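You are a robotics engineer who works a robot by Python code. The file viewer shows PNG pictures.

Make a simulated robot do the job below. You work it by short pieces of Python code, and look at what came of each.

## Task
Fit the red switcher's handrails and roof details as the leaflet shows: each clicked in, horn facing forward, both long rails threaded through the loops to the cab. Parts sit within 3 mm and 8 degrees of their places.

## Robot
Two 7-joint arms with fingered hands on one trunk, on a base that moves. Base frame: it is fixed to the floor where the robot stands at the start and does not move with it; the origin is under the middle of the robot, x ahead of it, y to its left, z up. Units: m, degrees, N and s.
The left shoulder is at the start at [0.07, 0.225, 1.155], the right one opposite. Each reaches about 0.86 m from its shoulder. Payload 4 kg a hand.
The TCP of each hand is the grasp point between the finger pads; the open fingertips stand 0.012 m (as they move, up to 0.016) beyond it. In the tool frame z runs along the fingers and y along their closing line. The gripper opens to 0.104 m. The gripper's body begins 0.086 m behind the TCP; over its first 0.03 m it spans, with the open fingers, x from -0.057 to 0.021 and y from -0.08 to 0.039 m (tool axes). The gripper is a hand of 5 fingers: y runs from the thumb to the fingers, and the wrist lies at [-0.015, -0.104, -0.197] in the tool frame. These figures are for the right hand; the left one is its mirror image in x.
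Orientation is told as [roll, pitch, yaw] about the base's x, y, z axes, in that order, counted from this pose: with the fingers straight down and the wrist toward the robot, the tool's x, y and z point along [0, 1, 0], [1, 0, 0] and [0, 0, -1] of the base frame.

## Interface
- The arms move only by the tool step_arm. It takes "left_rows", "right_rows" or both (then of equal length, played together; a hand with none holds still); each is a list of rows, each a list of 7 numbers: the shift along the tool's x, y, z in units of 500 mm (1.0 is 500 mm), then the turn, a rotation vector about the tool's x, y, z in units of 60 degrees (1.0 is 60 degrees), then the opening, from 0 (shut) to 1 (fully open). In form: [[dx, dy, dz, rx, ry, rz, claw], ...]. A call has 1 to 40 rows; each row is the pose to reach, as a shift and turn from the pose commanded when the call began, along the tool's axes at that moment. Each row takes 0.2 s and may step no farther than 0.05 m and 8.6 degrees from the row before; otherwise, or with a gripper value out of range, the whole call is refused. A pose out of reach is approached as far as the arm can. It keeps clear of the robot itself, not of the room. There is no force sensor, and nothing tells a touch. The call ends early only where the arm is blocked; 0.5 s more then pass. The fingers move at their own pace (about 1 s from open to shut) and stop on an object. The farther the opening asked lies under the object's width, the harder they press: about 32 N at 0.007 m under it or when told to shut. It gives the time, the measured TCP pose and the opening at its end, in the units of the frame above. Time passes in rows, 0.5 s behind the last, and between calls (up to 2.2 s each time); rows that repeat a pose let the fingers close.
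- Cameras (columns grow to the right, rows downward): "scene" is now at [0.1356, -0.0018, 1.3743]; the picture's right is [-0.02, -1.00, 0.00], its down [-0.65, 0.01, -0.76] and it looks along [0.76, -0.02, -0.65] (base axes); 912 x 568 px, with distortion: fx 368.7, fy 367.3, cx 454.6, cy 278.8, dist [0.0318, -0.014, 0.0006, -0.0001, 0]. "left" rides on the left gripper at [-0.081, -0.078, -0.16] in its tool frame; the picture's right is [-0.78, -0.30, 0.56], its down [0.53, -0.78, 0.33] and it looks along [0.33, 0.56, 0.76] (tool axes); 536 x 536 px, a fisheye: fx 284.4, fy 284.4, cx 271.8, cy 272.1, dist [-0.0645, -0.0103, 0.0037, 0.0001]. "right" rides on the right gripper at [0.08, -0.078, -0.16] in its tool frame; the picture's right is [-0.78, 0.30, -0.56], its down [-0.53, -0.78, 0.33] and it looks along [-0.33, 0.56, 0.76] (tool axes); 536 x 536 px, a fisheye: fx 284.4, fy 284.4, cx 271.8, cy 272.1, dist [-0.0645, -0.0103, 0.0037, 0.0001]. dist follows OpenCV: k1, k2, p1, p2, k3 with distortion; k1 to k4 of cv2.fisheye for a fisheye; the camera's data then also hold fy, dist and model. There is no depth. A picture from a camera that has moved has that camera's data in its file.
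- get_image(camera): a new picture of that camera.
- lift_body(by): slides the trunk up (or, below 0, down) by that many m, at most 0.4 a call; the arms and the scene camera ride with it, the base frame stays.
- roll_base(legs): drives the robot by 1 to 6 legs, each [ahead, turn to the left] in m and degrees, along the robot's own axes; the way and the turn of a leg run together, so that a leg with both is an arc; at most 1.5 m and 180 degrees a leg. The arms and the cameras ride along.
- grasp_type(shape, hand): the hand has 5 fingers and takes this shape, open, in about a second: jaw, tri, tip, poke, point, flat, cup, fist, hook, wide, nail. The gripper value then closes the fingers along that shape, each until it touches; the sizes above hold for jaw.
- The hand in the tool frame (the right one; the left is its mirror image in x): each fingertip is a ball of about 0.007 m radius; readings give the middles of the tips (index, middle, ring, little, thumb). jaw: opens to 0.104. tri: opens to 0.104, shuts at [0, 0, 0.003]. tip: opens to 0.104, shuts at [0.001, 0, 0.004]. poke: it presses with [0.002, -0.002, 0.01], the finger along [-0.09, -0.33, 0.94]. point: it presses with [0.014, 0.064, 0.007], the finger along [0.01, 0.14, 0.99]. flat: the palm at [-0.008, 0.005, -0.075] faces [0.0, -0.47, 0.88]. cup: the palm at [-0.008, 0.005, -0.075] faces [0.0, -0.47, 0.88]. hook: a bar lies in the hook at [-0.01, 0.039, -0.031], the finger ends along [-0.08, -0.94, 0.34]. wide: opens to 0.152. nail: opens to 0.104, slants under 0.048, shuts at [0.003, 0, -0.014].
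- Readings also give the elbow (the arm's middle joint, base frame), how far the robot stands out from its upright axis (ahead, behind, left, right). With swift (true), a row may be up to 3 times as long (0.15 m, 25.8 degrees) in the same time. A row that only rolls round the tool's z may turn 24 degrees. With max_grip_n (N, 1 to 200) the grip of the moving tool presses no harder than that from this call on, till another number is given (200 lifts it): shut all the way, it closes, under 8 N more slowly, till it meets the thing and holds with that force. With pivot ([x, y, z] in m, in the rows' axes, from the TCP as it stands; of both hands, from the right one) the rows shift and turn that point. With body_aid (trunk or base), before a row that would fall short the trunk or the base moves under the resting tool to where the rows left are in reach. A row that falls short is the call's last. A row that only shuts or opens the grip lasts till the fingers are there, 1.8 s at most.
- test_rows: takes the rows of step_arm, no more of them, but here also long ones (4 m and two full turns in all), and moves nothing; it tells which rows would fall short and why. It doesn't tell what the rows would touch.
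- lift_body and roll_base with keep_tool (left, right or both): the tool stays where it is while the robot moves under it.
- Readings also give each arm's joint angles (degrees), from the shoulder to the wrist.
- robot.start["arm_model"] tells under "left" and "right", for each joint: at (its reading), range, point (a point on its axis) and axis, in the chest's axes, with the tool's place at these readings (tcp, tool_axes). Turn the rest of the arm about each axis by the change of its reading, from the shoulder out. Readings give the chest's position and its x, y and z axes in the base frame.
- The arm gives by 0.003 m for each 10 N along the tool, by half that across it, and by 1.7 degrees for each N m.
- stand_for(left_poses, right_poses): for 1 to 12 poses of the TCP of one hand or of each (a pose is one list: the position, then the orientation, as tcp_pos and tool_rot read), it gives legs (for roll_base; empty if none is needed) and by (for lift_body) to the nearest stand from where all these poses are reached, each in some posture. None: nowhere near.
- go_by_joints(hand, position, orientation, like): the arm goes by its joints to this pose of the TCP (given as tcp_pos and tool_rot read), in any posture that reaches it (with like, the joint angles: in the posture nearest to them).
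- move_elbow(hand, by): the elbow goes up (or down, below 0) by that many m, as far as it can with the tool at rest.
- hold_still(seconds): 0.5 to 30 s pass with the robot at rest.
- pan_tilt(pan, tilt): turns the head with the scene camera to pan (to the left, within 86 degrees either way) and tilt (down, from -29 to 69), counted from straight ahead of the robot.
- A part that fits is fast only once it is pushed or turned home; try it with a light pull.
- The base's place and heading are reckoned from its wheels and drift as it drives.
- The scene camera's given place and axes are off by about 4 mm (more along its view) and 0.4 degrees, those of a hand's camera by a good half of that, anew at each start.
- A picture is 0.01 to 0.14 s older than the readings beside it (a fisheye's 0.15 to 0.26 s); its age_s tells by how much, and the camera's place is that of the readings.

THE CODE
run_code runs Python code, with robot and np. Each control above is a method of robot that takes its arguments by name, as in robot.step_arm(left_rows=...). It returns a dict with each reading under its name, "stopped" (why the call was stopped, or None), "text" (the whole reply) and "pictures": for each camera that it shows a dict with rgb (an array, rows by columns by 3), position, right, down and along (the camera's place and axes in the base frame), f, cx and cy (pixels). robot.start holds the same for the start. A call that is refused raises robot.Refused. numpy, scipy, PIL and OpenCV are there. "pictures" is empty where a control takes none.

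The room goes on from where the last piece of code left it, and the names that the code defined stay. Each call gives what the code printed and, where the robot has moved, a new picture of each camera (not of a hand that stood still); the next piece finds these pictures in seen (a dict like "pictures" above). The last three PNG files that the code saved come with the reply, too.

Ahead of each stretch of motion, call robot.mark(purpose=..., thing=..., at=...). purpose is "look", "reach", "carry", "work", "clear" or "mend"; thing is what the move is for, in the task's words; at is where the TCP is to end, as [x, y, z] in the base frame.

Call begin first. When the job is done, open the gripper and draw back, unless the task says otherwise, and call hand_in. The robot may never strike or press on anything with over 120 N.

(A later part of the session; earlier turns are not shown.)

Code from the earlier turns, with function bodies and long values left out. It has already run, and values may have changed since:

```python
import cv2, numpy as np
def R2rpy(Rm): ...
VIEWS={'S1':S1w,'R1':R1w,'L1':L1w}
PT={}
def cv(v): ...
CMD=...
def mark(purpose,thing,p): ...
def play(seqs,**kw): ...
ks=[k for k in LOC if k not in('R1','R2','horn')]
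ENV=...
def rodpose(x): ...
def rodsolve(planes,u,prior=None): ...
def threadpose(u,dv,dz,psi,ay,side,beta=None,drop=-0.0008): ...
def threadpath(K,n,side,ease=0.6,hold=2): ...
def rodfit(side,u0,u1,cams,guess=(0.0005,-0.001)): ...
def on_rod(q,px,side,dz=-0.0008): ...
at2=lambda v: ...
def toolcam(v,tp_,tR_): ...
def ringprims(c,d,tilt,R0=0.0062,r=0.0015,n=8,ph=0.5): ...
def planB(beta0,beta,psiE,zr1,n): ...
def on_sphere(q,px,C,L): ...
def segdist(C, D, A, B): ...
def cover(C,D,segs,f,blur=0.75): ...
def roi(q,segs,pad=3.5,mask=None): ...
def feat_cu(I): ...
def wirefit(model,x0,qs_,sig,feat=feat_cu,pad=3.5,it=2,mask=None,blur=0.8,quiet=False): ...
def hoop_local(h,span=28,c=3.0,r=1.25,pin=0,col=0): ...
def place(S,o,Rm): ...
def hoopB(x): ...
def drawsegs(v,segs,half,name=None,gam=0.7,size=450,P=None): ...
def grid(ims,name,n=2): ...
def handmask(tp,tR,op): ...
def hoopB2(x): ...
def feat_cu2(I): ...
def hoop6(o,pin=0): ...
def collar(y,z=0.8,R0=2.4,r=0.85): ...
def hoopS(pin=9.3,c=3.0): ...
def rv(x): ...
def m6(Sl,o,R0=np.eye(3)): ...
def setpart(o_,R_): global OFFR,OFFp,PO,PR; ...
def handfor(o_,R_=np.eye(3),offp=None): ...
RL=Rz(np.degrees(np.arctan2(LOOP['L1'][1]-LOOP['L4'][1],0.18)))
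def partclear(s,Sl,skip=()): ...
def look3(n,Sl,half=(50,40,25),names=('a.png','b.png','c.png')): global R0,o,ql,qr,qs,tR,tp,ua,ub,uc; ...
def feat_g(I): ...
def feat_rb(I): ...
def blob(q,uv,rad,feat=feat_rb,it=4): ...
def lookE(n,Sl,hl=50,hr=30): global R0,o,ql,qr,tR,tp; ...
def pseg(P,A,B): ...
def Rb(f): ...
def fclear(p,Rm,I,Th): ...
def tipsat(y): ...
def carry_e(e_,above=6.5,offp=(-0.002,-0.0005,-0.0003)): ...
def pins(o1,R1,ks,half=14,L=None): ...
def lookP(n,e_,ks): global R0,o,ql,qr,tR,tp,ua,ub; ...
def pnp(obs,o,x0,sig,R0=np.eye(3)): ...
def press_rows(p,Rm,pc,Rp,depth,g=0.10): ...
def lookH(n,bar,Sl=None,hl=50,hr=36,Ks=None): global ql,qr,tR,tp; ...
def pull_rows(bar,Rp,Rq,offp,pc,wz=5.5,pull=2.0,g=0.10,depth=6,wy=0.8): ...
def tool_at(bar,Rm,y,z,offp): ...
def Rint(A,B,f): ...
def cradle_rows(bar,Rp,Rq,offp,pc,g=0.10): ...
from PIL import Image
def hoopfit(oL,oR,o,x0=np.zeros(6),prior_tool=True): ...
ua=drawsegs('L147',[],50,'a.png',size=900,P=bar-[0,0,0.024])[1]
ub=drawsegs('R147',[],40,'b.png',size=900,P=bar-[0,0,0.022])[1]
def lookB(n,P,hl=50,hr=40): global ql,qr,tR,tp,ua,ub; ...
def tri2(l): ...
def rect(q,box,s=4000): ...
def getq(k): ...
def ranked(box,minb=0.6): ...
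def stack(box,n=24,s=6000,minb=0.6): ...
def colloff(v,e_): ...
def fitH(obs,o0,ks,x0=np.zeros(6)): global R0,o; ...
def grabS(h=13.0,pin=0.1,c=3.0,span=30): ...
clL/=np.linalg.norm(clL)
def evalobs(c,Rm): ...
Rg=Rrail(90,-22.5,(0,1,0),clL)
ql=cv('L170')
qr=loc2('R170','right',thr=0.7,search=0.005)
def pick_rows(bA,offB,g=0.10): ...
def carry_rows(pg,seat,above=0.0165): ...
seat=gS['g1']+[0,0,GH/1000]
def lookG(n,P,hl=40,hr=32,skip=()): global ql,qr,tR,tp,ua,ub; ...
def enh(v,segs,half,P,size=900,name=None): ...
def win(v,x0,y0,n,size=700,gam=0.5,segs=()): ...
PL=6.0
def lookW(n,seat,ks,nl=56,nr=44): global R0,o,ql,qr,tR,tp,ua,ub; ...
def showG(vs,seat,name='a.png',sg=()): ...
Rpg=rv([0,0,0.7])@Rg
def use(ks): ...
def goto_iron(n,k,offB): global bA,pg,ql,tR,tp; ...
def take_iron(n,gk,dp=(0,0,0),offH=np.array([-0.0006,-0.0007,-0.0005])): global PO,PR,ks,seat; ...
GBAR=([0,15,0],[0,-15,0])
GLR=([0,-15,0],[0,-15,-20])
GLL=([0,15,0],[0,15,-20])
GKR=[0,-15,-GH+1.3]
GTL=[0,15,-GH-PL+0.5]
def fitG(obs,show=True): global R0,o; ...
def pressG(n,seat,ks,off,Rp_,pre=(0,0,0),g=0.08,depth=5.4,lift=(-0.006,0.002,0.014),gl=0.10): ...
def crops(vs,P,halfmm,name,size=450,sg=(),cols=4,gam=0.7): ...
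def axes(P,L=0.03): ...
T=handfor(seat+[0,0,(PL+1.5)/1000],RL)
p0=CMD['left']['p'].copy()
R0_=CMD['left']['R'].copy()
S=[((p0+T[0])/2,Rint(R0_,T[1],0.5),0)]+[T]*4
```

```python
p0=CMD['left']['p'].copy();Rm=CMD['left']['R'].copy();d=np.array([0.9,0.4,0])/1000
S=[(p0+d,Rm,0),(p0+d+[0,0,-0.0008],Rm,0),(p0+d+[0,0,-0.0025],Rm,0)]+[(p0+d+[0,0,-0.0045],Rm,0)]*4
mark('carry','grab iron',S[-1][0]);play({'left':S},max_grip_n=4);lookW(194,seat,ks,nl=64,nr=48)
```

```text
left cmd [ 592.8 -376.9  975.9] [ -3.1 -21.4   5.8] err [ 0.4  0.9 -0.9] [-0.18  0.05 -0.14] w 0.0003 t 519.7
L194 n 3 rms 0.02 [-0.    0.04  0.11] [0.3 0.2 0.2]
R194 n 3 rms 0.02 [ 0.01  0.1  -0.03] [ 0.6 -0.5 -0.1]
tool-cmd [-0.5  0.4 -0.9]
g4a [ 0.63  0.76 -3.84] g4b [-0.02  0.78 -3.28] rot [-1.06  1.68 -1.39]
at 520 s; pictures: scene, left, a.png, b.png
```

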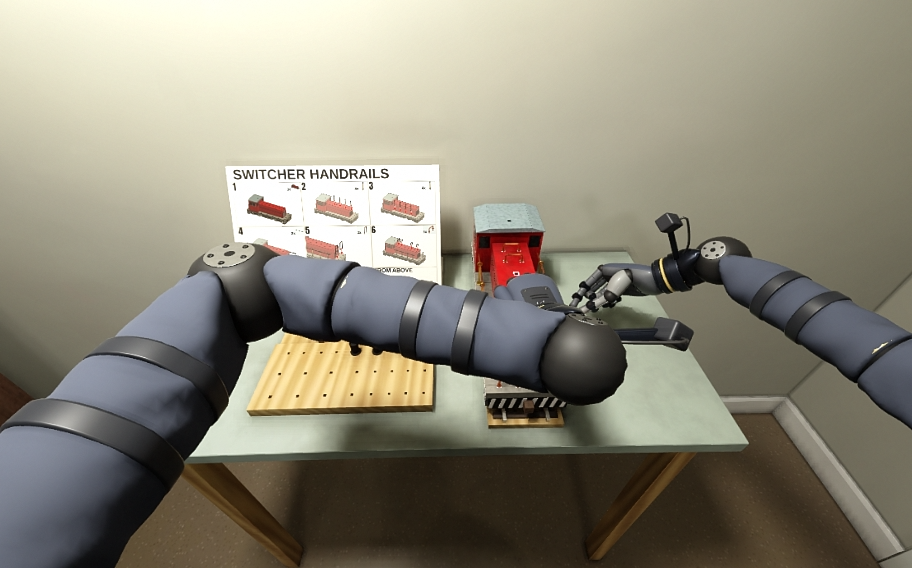

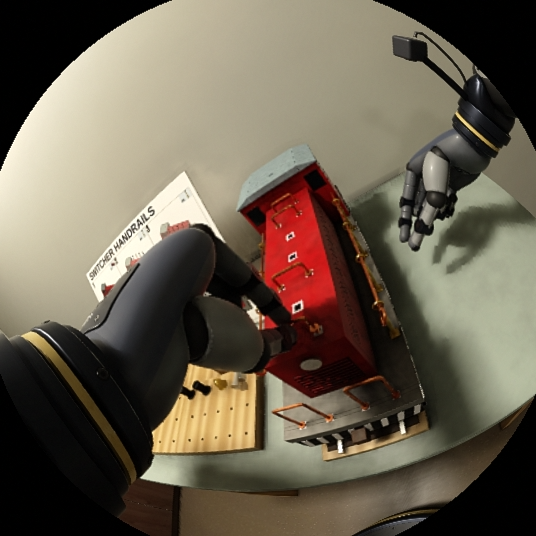

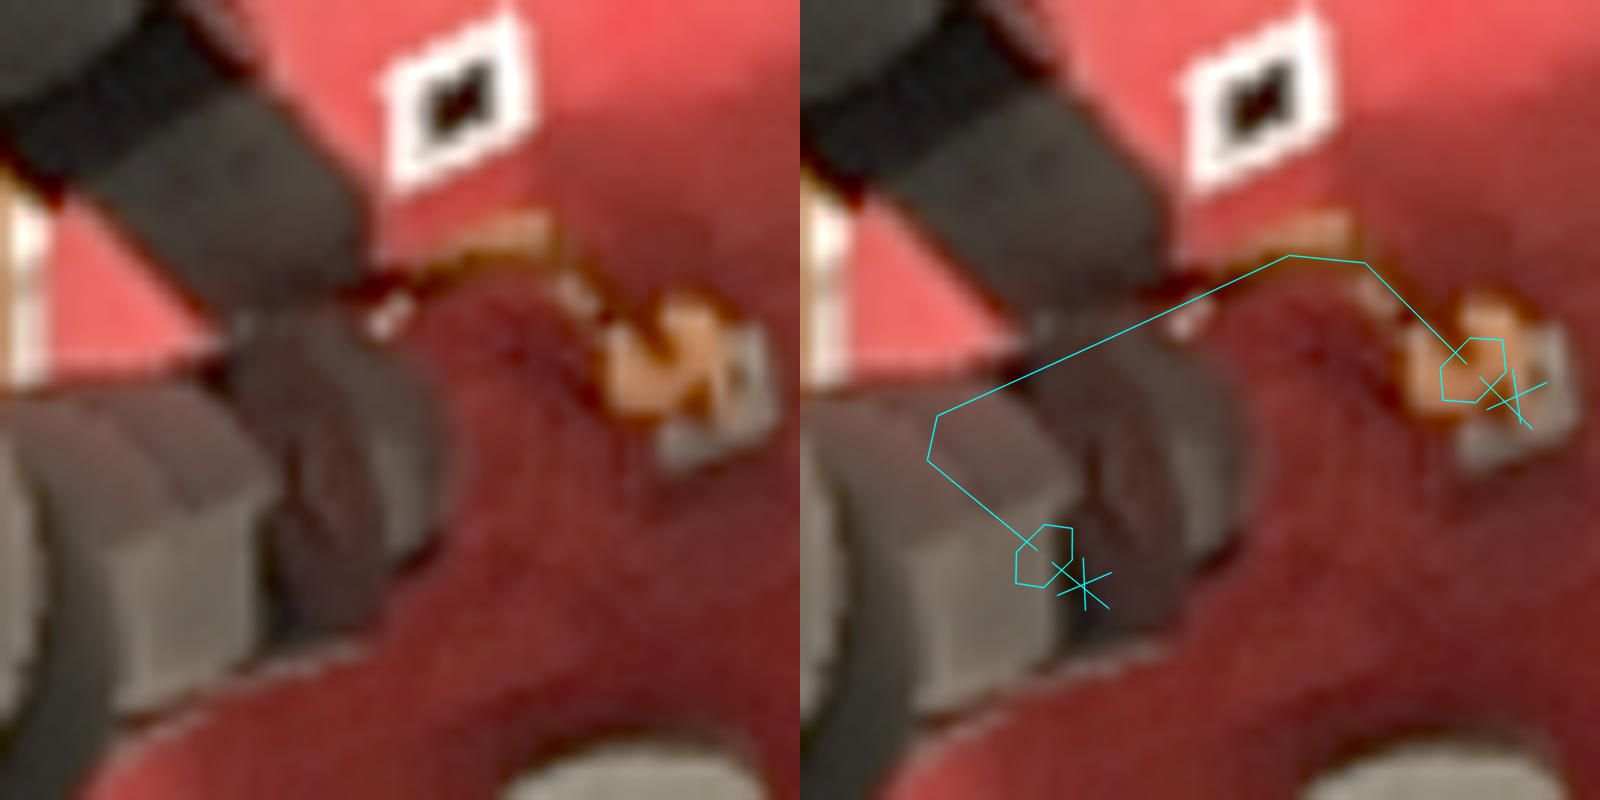

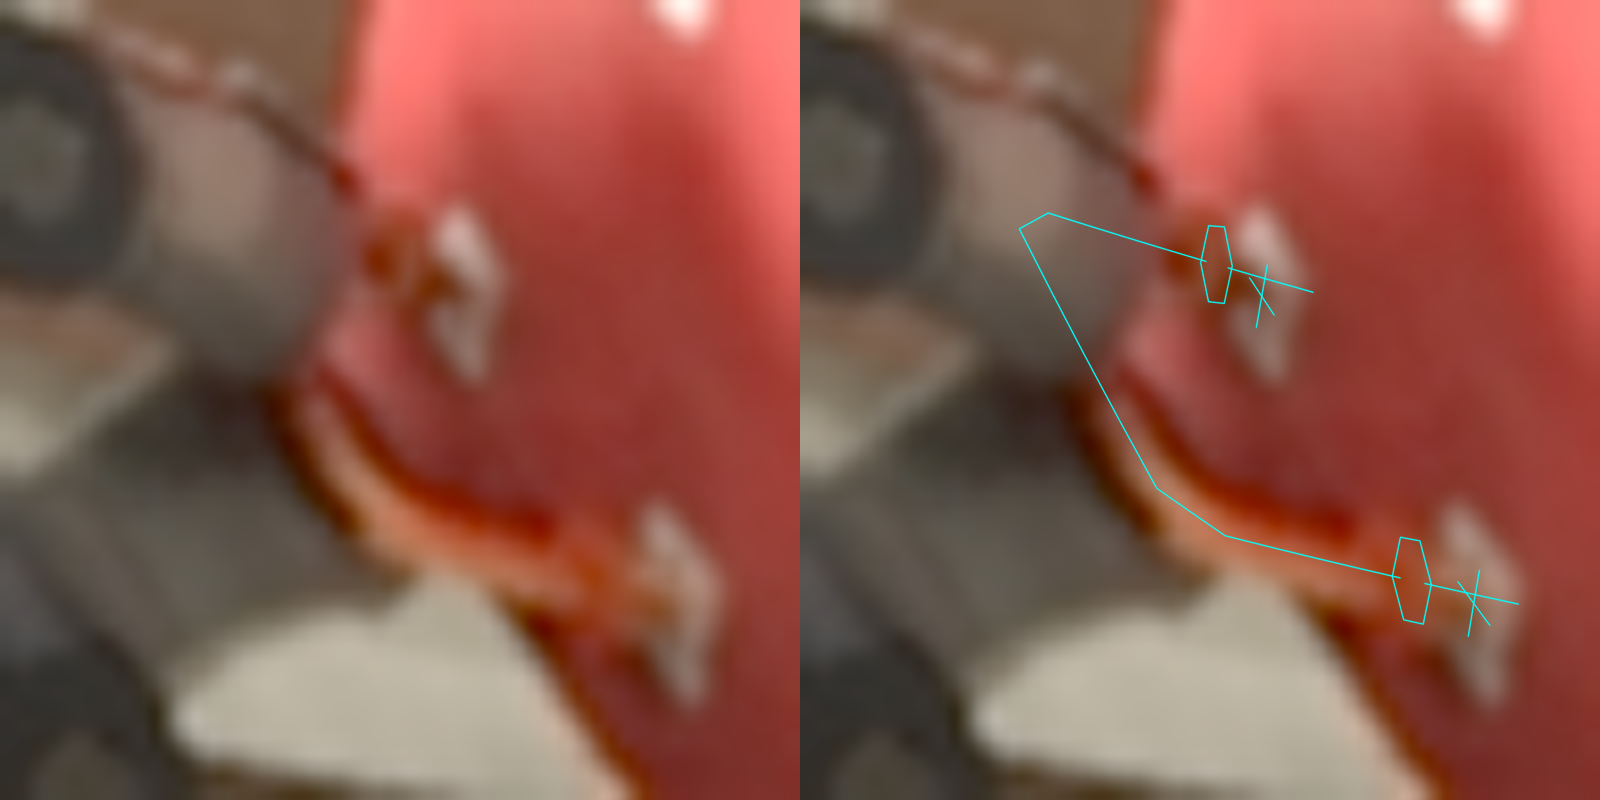

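```python
pressG(195,seat,ks,np.array([-0.0004,-0.0003,-0.0006]),Rpg,pre=(-0.2,-0.3,-1.6))
```

```text
left cmd [ 591.2 -377.4  971.8] [ -3.  -23.5   8.5] err [-1.1 -0.3  3.5] [-0.14 -0.46  0.12] w 0.0 t 524.0
gap 0.008755569655939014
L195 n 3 rms 0.05 [0.04 0.03 0.25] [0.8 0.5 0.9]
R195 n 3 rms 0.01 [ 0.04  0.16 -0.  ] [ 0.6 -0.7 -0.2]
tool-cmd [-1.6 -0.4  3.2] seat in tool [-0.8  2.  10.1]
left cmd [ 584.3 -375.4  991.2] [ -3.  -23.5   8.5] err [-0.4  1.3 -0.6] [-0.01 -0.14  0.01] w 0.0113 t 525.7
L196 n 3 rms 0.04 [-0.1   0.11  0.23] [0.6 0.5 0.2]
R196 n 3 rms 0.0 [-0.1   0.19 -0.14] [-0.3 -0.8 -0.7]
at 526 s; pictures: scene, left, a.png
```

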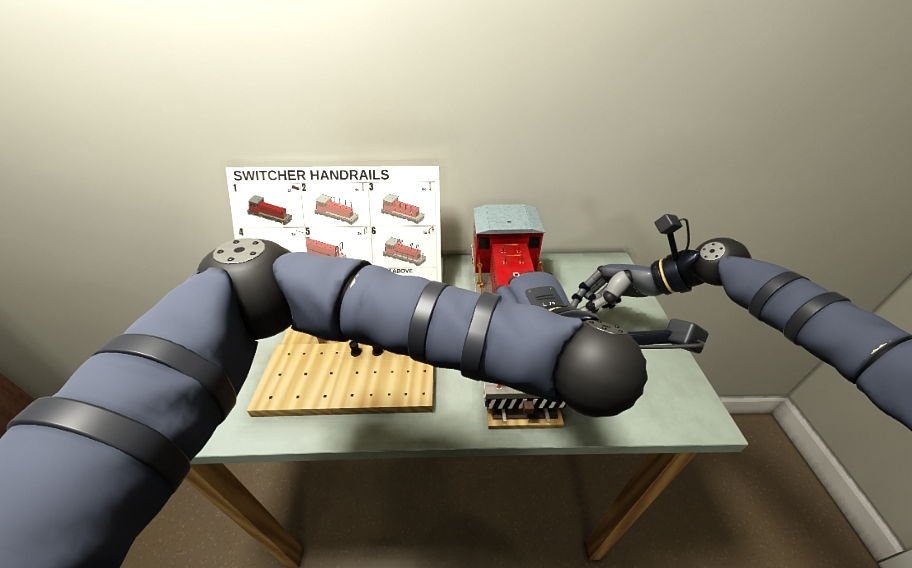

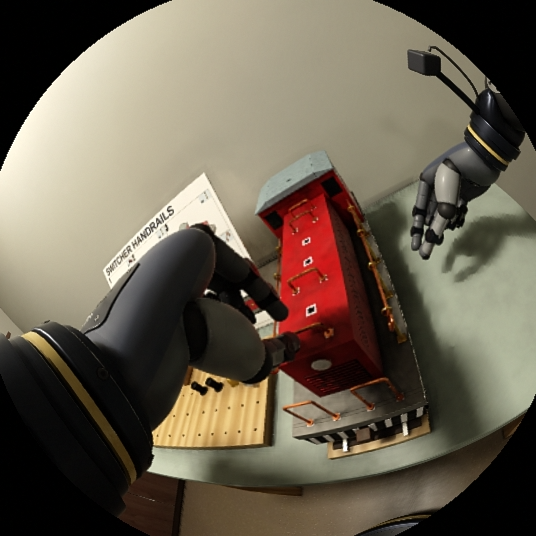

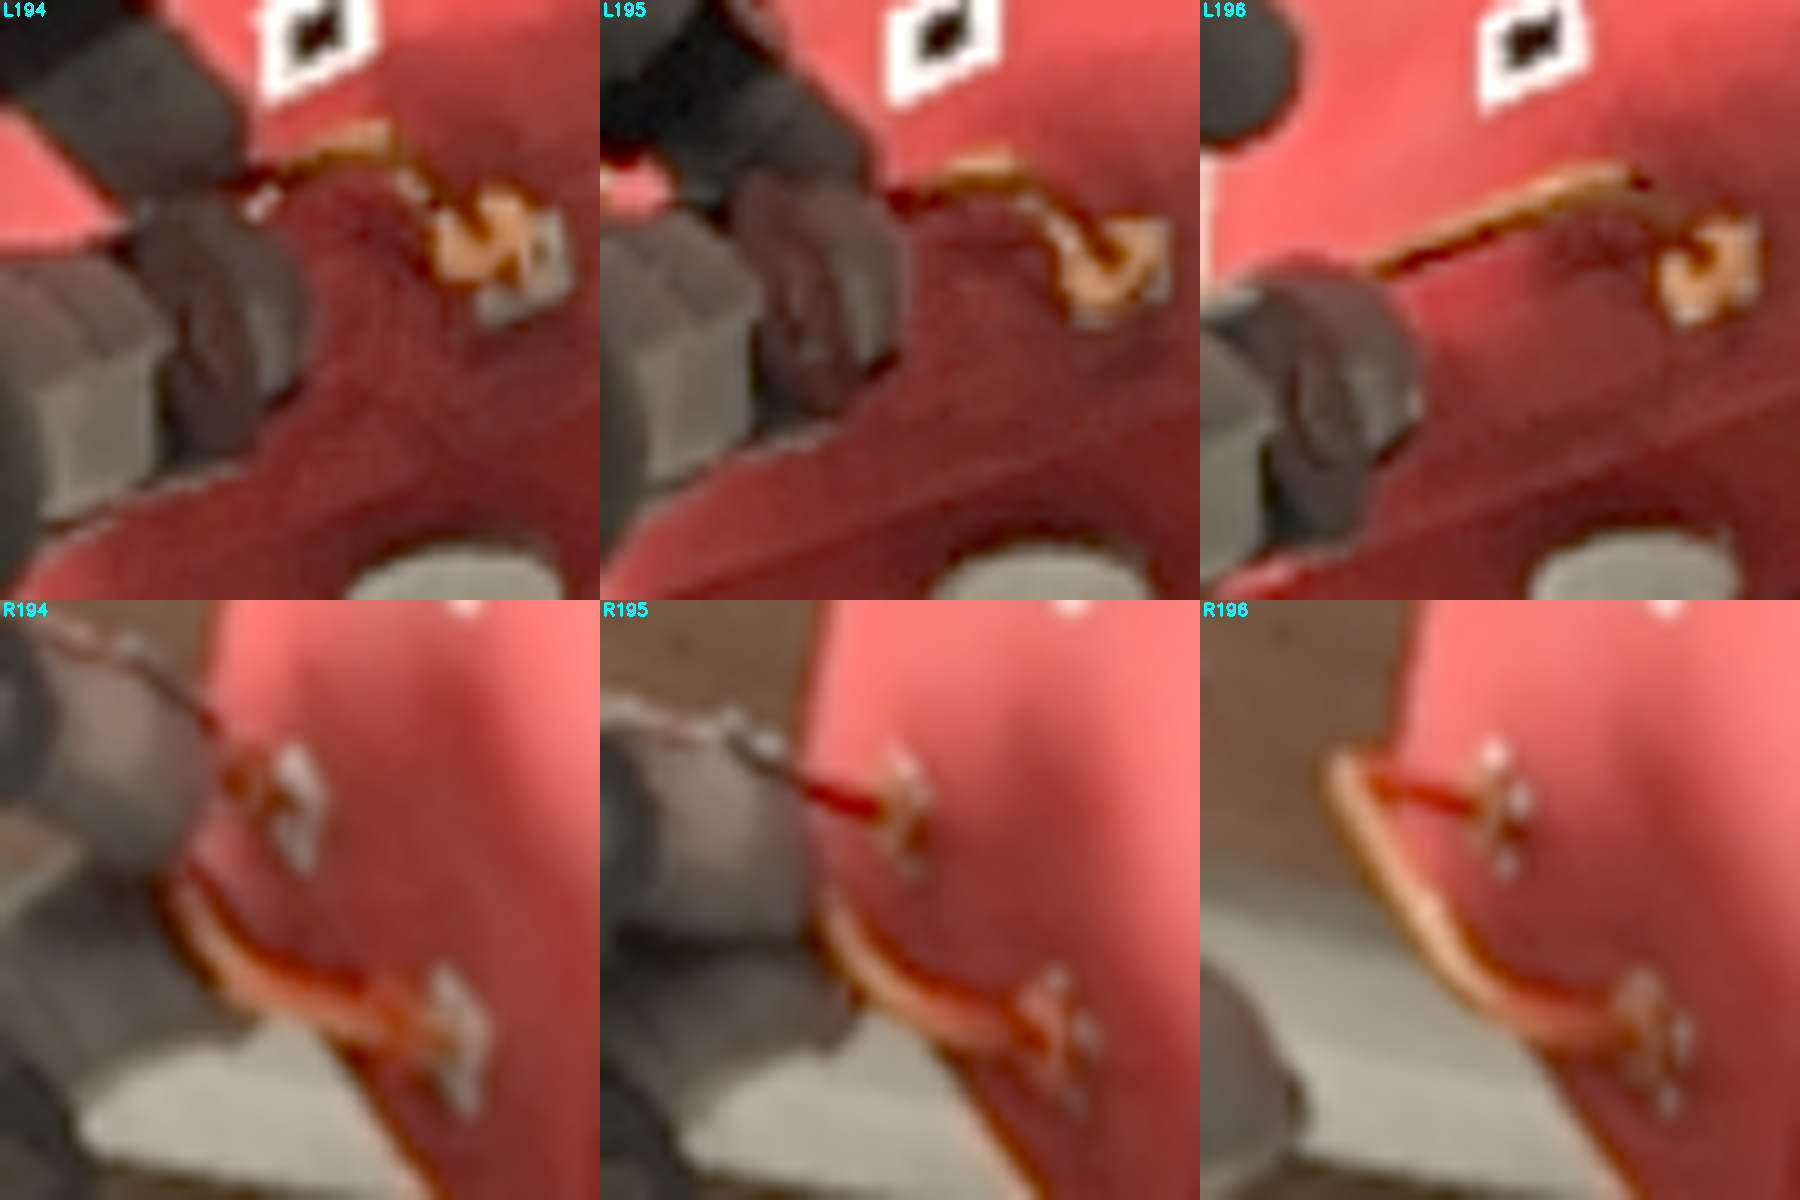

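```python
use(['g4a','g4b']);print({k:np.round(np.array(v)*1000).tolist() for k,v in ENV.items()})
print({k:(PT[k]*1000).round(1).tolist() for k in PT if k[0] in 'hp' or k in('st1','st2','bell')})
```

```text
{'cab': [[830.0, -442.0, 877.0], [920.0, -316.0, 978.0]], 'roof': [[826.0, -446.0, 976.0], [925.0, -312.0, 980.0]], 'roof2': [[826.0, -420.0, 976.0], [925.0, -337.0, 988.0]], 'hood': [[581.0, -412.0, 877.0], [830.0, -344.0, 951.0]], 'table': [[487.0, -750.0, 760.0], [1050.0, 400.0, 799.0]], 'deck': [[530.0, -445.0, 800.0], [940.0, -312.0, 878.0]], 'stL': [[594.0, -328.0, 870.0], [830.0, -311.0, 934.0]], 'stR': [[594.0, -446.0, 870.0], [830.0, -429.0, 934.0]], 'board': [[565.0, -235.0, 800.0], [790.0, 65.0, 818.0]], 'parts': [[575.0, -220.0, 800.0], [765.0, 45.0, 846.0]], 'lamp': [[574.0, -388.0, 925.0], [581.0, -368.0, 948.0]], 'hoopsE': [[552.0, -427.0, 877.0], [559.0, -329.0, 928.0]], 'g1': [[800.0, -398.0, 951.0], [808.0, -360.0, 968.0]], 'g2': [[766.0, -398.0, 951.0], [774.0, -360.0, 968.0]], 'g3': [[656.0, -397.0, 951.0], [664.0, -359.0, 968.0]]}
{'bell': [627.7, -378.3, 951.2], 'hBL': [827.1, -346.0, 952.0], 'hFL': [580.7, -344.4, 951.8], 'hFLb': [582.8, -344.4, 877.3], 'hFR': [581.9, -412.6, 949.5], 'horn': [851.7, -378.8, 987.2], 'st1': [733.7, -378.5, 951.2], 'st2': [695.7, -378.5, 951.2], 'h00': [584.0, 41.3, 817.2], 'h01': [584.0, -3.7, 817.2], 'h02': [584.0, -48.7, 817.2], 'h03': [584.0, -93.7, 817.2], 'h10': [629.0, 41.3, 817.2], 'h11': [629.0, -3.7, 817.2], 'h12': [629.0, -48.7, 817.2], 'h13': [629.0, -93.7, 817.2], 'p2a': [674.2, -19.8, 817.2], 'p2b': [674.2, -47.8, 817.2], 'hA1a': [583.8, -126.1, 817.2], 'hA1b': [583.8, -156.1, 817.2], 'hA2a': [583.8, -184.0, 817.2], 'hA2b': [583.8, -214.0, 817.2], 'hA3a': [628.8, -126.1, 817.2], 'hA3b': [628.8, -156.1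, 817.2], 'hA4a': [628.8, -184.1, 817.2], 'hA4b': [628.8, -214.1, 817.2]}
at 526 s; pictures: none, as the robot has not moved
```

```python
ENV['g4']=(np.array([0.592,-0.397,0.951]),np.array([0.600,-0.359,0.968]))
Ph=np.array([0.6742,-0.204,0.8172]);Pb=np.array([0.6742,-0.164,0.8172])
def bestviews(P,n=12,pref='LR'):
    L=[]
    for k in VIEWS:
        try:
            q=cv(k);d=P-q['position'];
            if d@q['along']<0.3*np.linalg.norm(d): continue
            L.append((np.linalg.norm(d),k,np.round(-d/np.linalg.norm(d),2).tolist()))
        except Exception as e: pass
    return sorted(L)[:n]
for x in bestviews(Ph,60): print(round(x[0]*1000),x[1],x[2])
```

```text
171 L94 [-0.16, 0.36, 0.92]
184 L95 [-0.15, 0.35, 0.92]
186 L93 [-0.16, 0.34, 0.93]
187 L83 [-0.23, -0.51, 0.83]
189 L82 [-0.24, -0.5, 0.83]
191 L74 [-0.17, -0.22, 0.96]
191 L76 [-0.17, -0.22, 0.96]
191 L75 [-0.17, -0.22, 0.96]
194 L81 [-0.24, -0.61, 0.75]
200 L73 [-0.15, -0.22, 0.96]
206 L119 [-0.5, 0.37, 0.78]
207 L117 [-0.45, 0.3, 0.84]
217 L80 [-0.13, 0.0, 0.99]
218 L118 [-0.48, 0.35, 0.8]
218 L101 [-0.19, -0.45, 0.87]
221 L184 [-0.77, -0.11, 0.63]
222 L96 [-0.01, -0.33, 0.94]
223 L183 [-0.77, -0.11, 0.63]
224 L97 [-0.01, -0.34, 0.94]
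225 L98 [0.41, -0.41, 0.82]
226 L99 [0.39, -0.41, 0.82]
226 L111 [-0.59, 0.37, 0.72]
228 L85 [-0.3, -0.49, 0.82]
228 L100 [0.19, -0.37, 0.91]
229 L110 [-0.59, 0.37, 0.72]
231 L120 [-0.58, 0.37, 0.72]
236 L191 [-0.72, -0.34, 0.6]
237 L190 [-0.73, -0.35, 0.59]
239 L79 [-0.13, -0.01, 0.99]
241 L77 [-0.12, -0.18, 0.98]
243 L84 [-0.07, -0.39, 0.92]
245 L112 [-0.55, 0.34, 0.76]
248 L121 [-0.55, 0.35, 0.76]
254 L72 [-0.15, -0.16, 0.98]
258 L177 [-0.84, -0.1, 0.54]
258 L178 [-0.84, -0.1, 0.54]
268 L164 [-0.5, 0.54, 0.68]
270 L171 [-0.8, -0.31, 0.51]
275 L109 [-0.69, 0.05, 0.73]
281 L170 [-0.79, -0.29, 0.54]
286 L108 [-0.71, 0.05, 0.7]
291 R31 [-0.45, 0.44, 0.78]
292 L50 [-0.42, 0.5, 0.76]
293 L49 [-0.42, 0.49, 0.76]
295 R30 [-0.45, 0.43, 0.78]
310 L63 [0.05, -0.36, 0.93]
314 L70 [0.15, -0.31, 0.94]
314 L71 [0.16, -0.31, 0.94]
316 L43 [-0.54, 0.47, 0.7]
316 L44 [-0.55, 0.47, 0.7]
317 L67 [0.19, -0.29, 0.94]
317 L67b [0.19, -0.29, 0.94]
318 L60 [0.02, -0.52, 0.85]
319 L68 [0.05, -0.49, 0.87]
319 L69 [0.06, -0.5, 0.87]
320 R5 [-0.56, 0.5, 0.66]
320 R6 [-0.56, 0.5, 0.65]
320 R4 [-0.56, 0.5, 0.66]
322 L57 [0.12, -0.39, 0.91]
322 L66 [0.18, -0.29, 0.94]
at 526 s; pictures: none, as the robot has not moved
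```

```python
vs=['L94','L83','L81','L74','L119','L117','L80','L101','L184','L98','L111','L191']
_=crops(vs,Ph+[0,0,0.010],30,'a.png',size=420)
_=crops(vs,Pb+[0,0,0.010],30,'b.png',size=420)
```

```text
at 526 s; pictures: a.png, b.png
```

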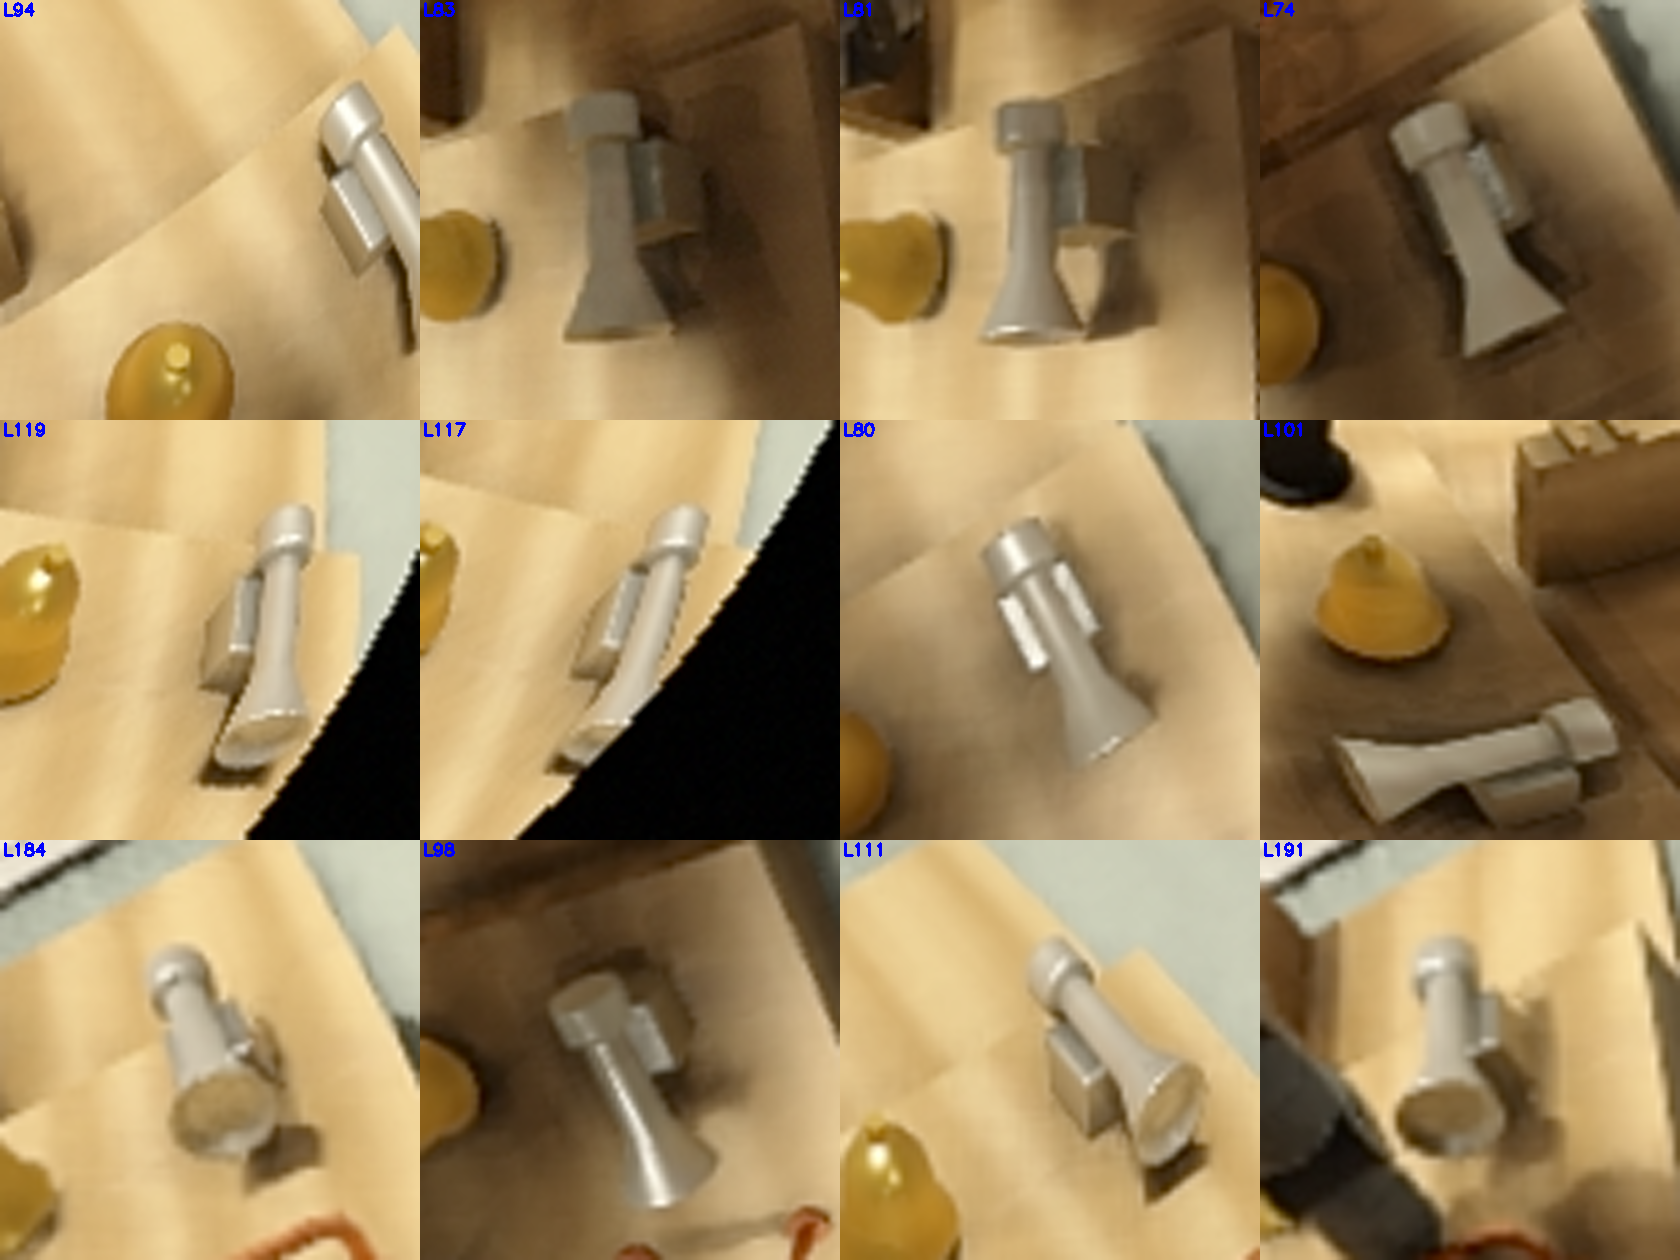

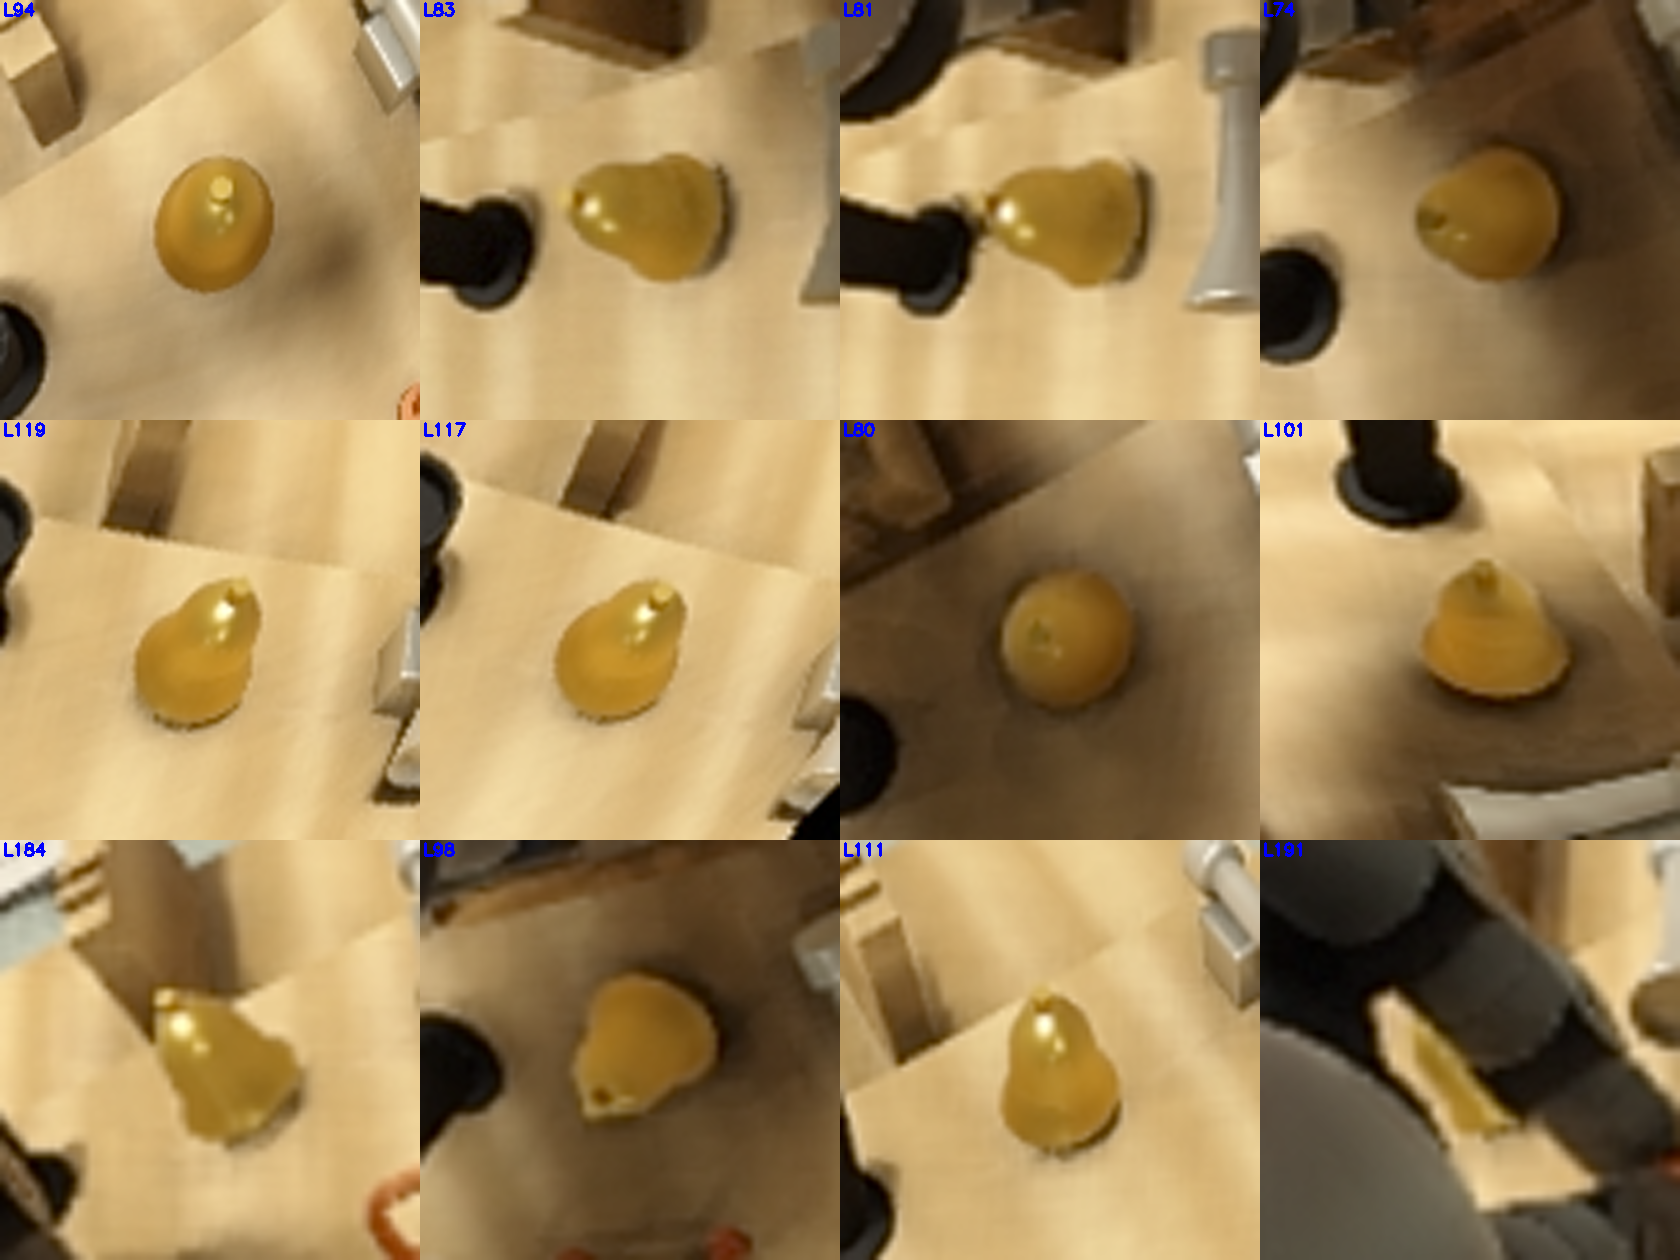

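```python
Image.fromarray(stack((0.0,0.66,0.36,1.0),n=16,s=8000)).save('a.png')
Image.fromarray(stack((0.33,0.66,1.0,1.0),n=16,s=6000)).save('b.png')
```

```text
2 [(0.82, 'L55'), (0.82, 'L54'), (0.8, 'R26'), (0.8, 'R25')]
8 [(1.01, 'L119'), (1.01, 'L117'), (0.98, 'L118'), (0.92, 'L120')]
at 526 s; pictures: a.png, b.png
```

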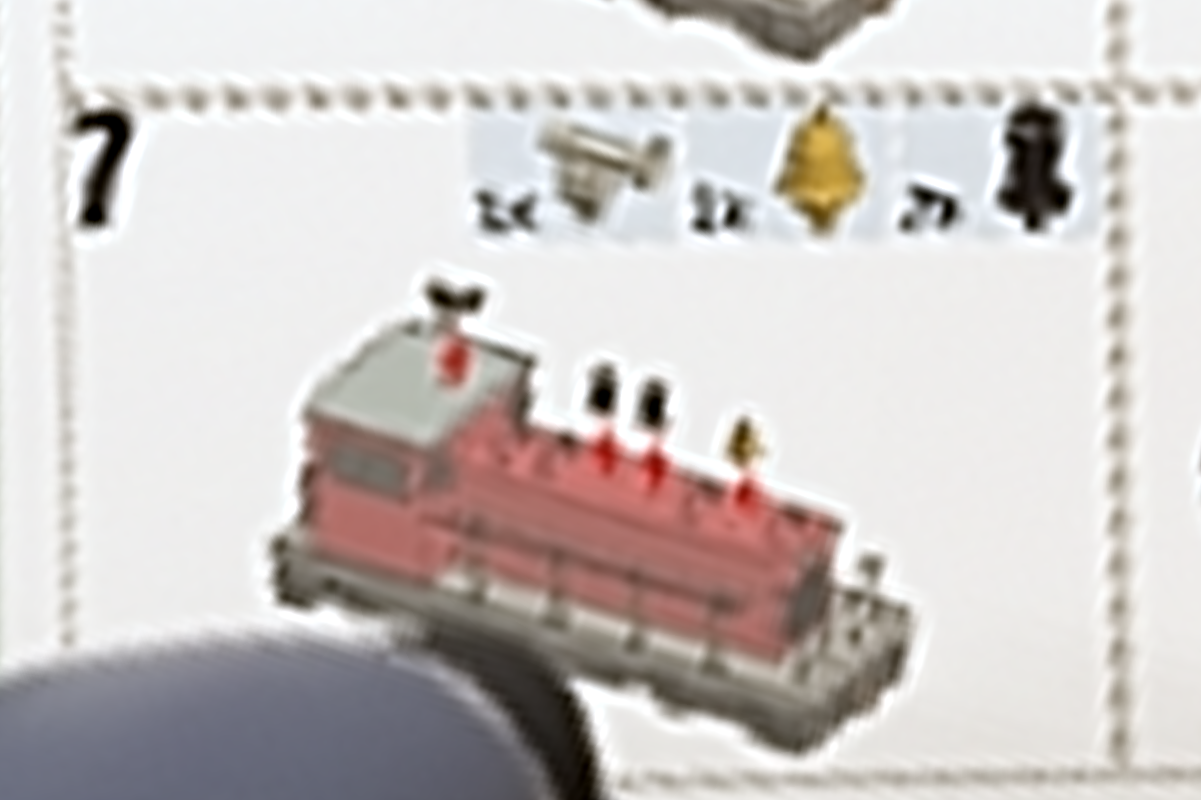

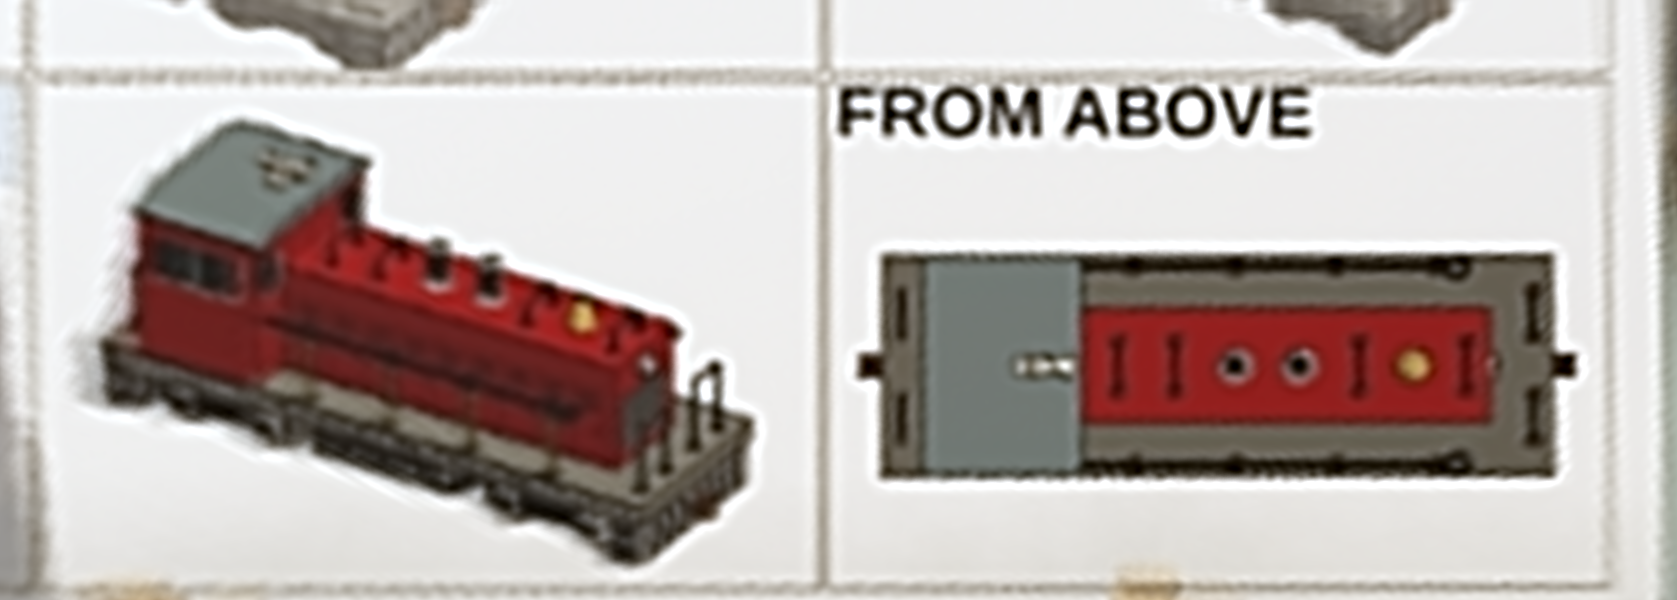

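```python
Pk2=np.array([0.6742,-0.124,0.8172]);Pk1=np.array([0.6742,-0.084,0.8172])
vs=['L94','L83','L81','L74','L119','L117','L80','L101','L184','L177','L111','L171']
_=crops(vs,Pk2+[0,0,0.012],30,'a.png',size=420,gam=0.45)
print(clL,R2rpy(Rg),R2rpy(Rpg))
```

```text
[-0.1243  0.9921  0.0199] [ -2.9713 -23.4627   7.7833] [ -2.9713 -23.4627   8.4833]
at 526 s; pictures: a.png
```

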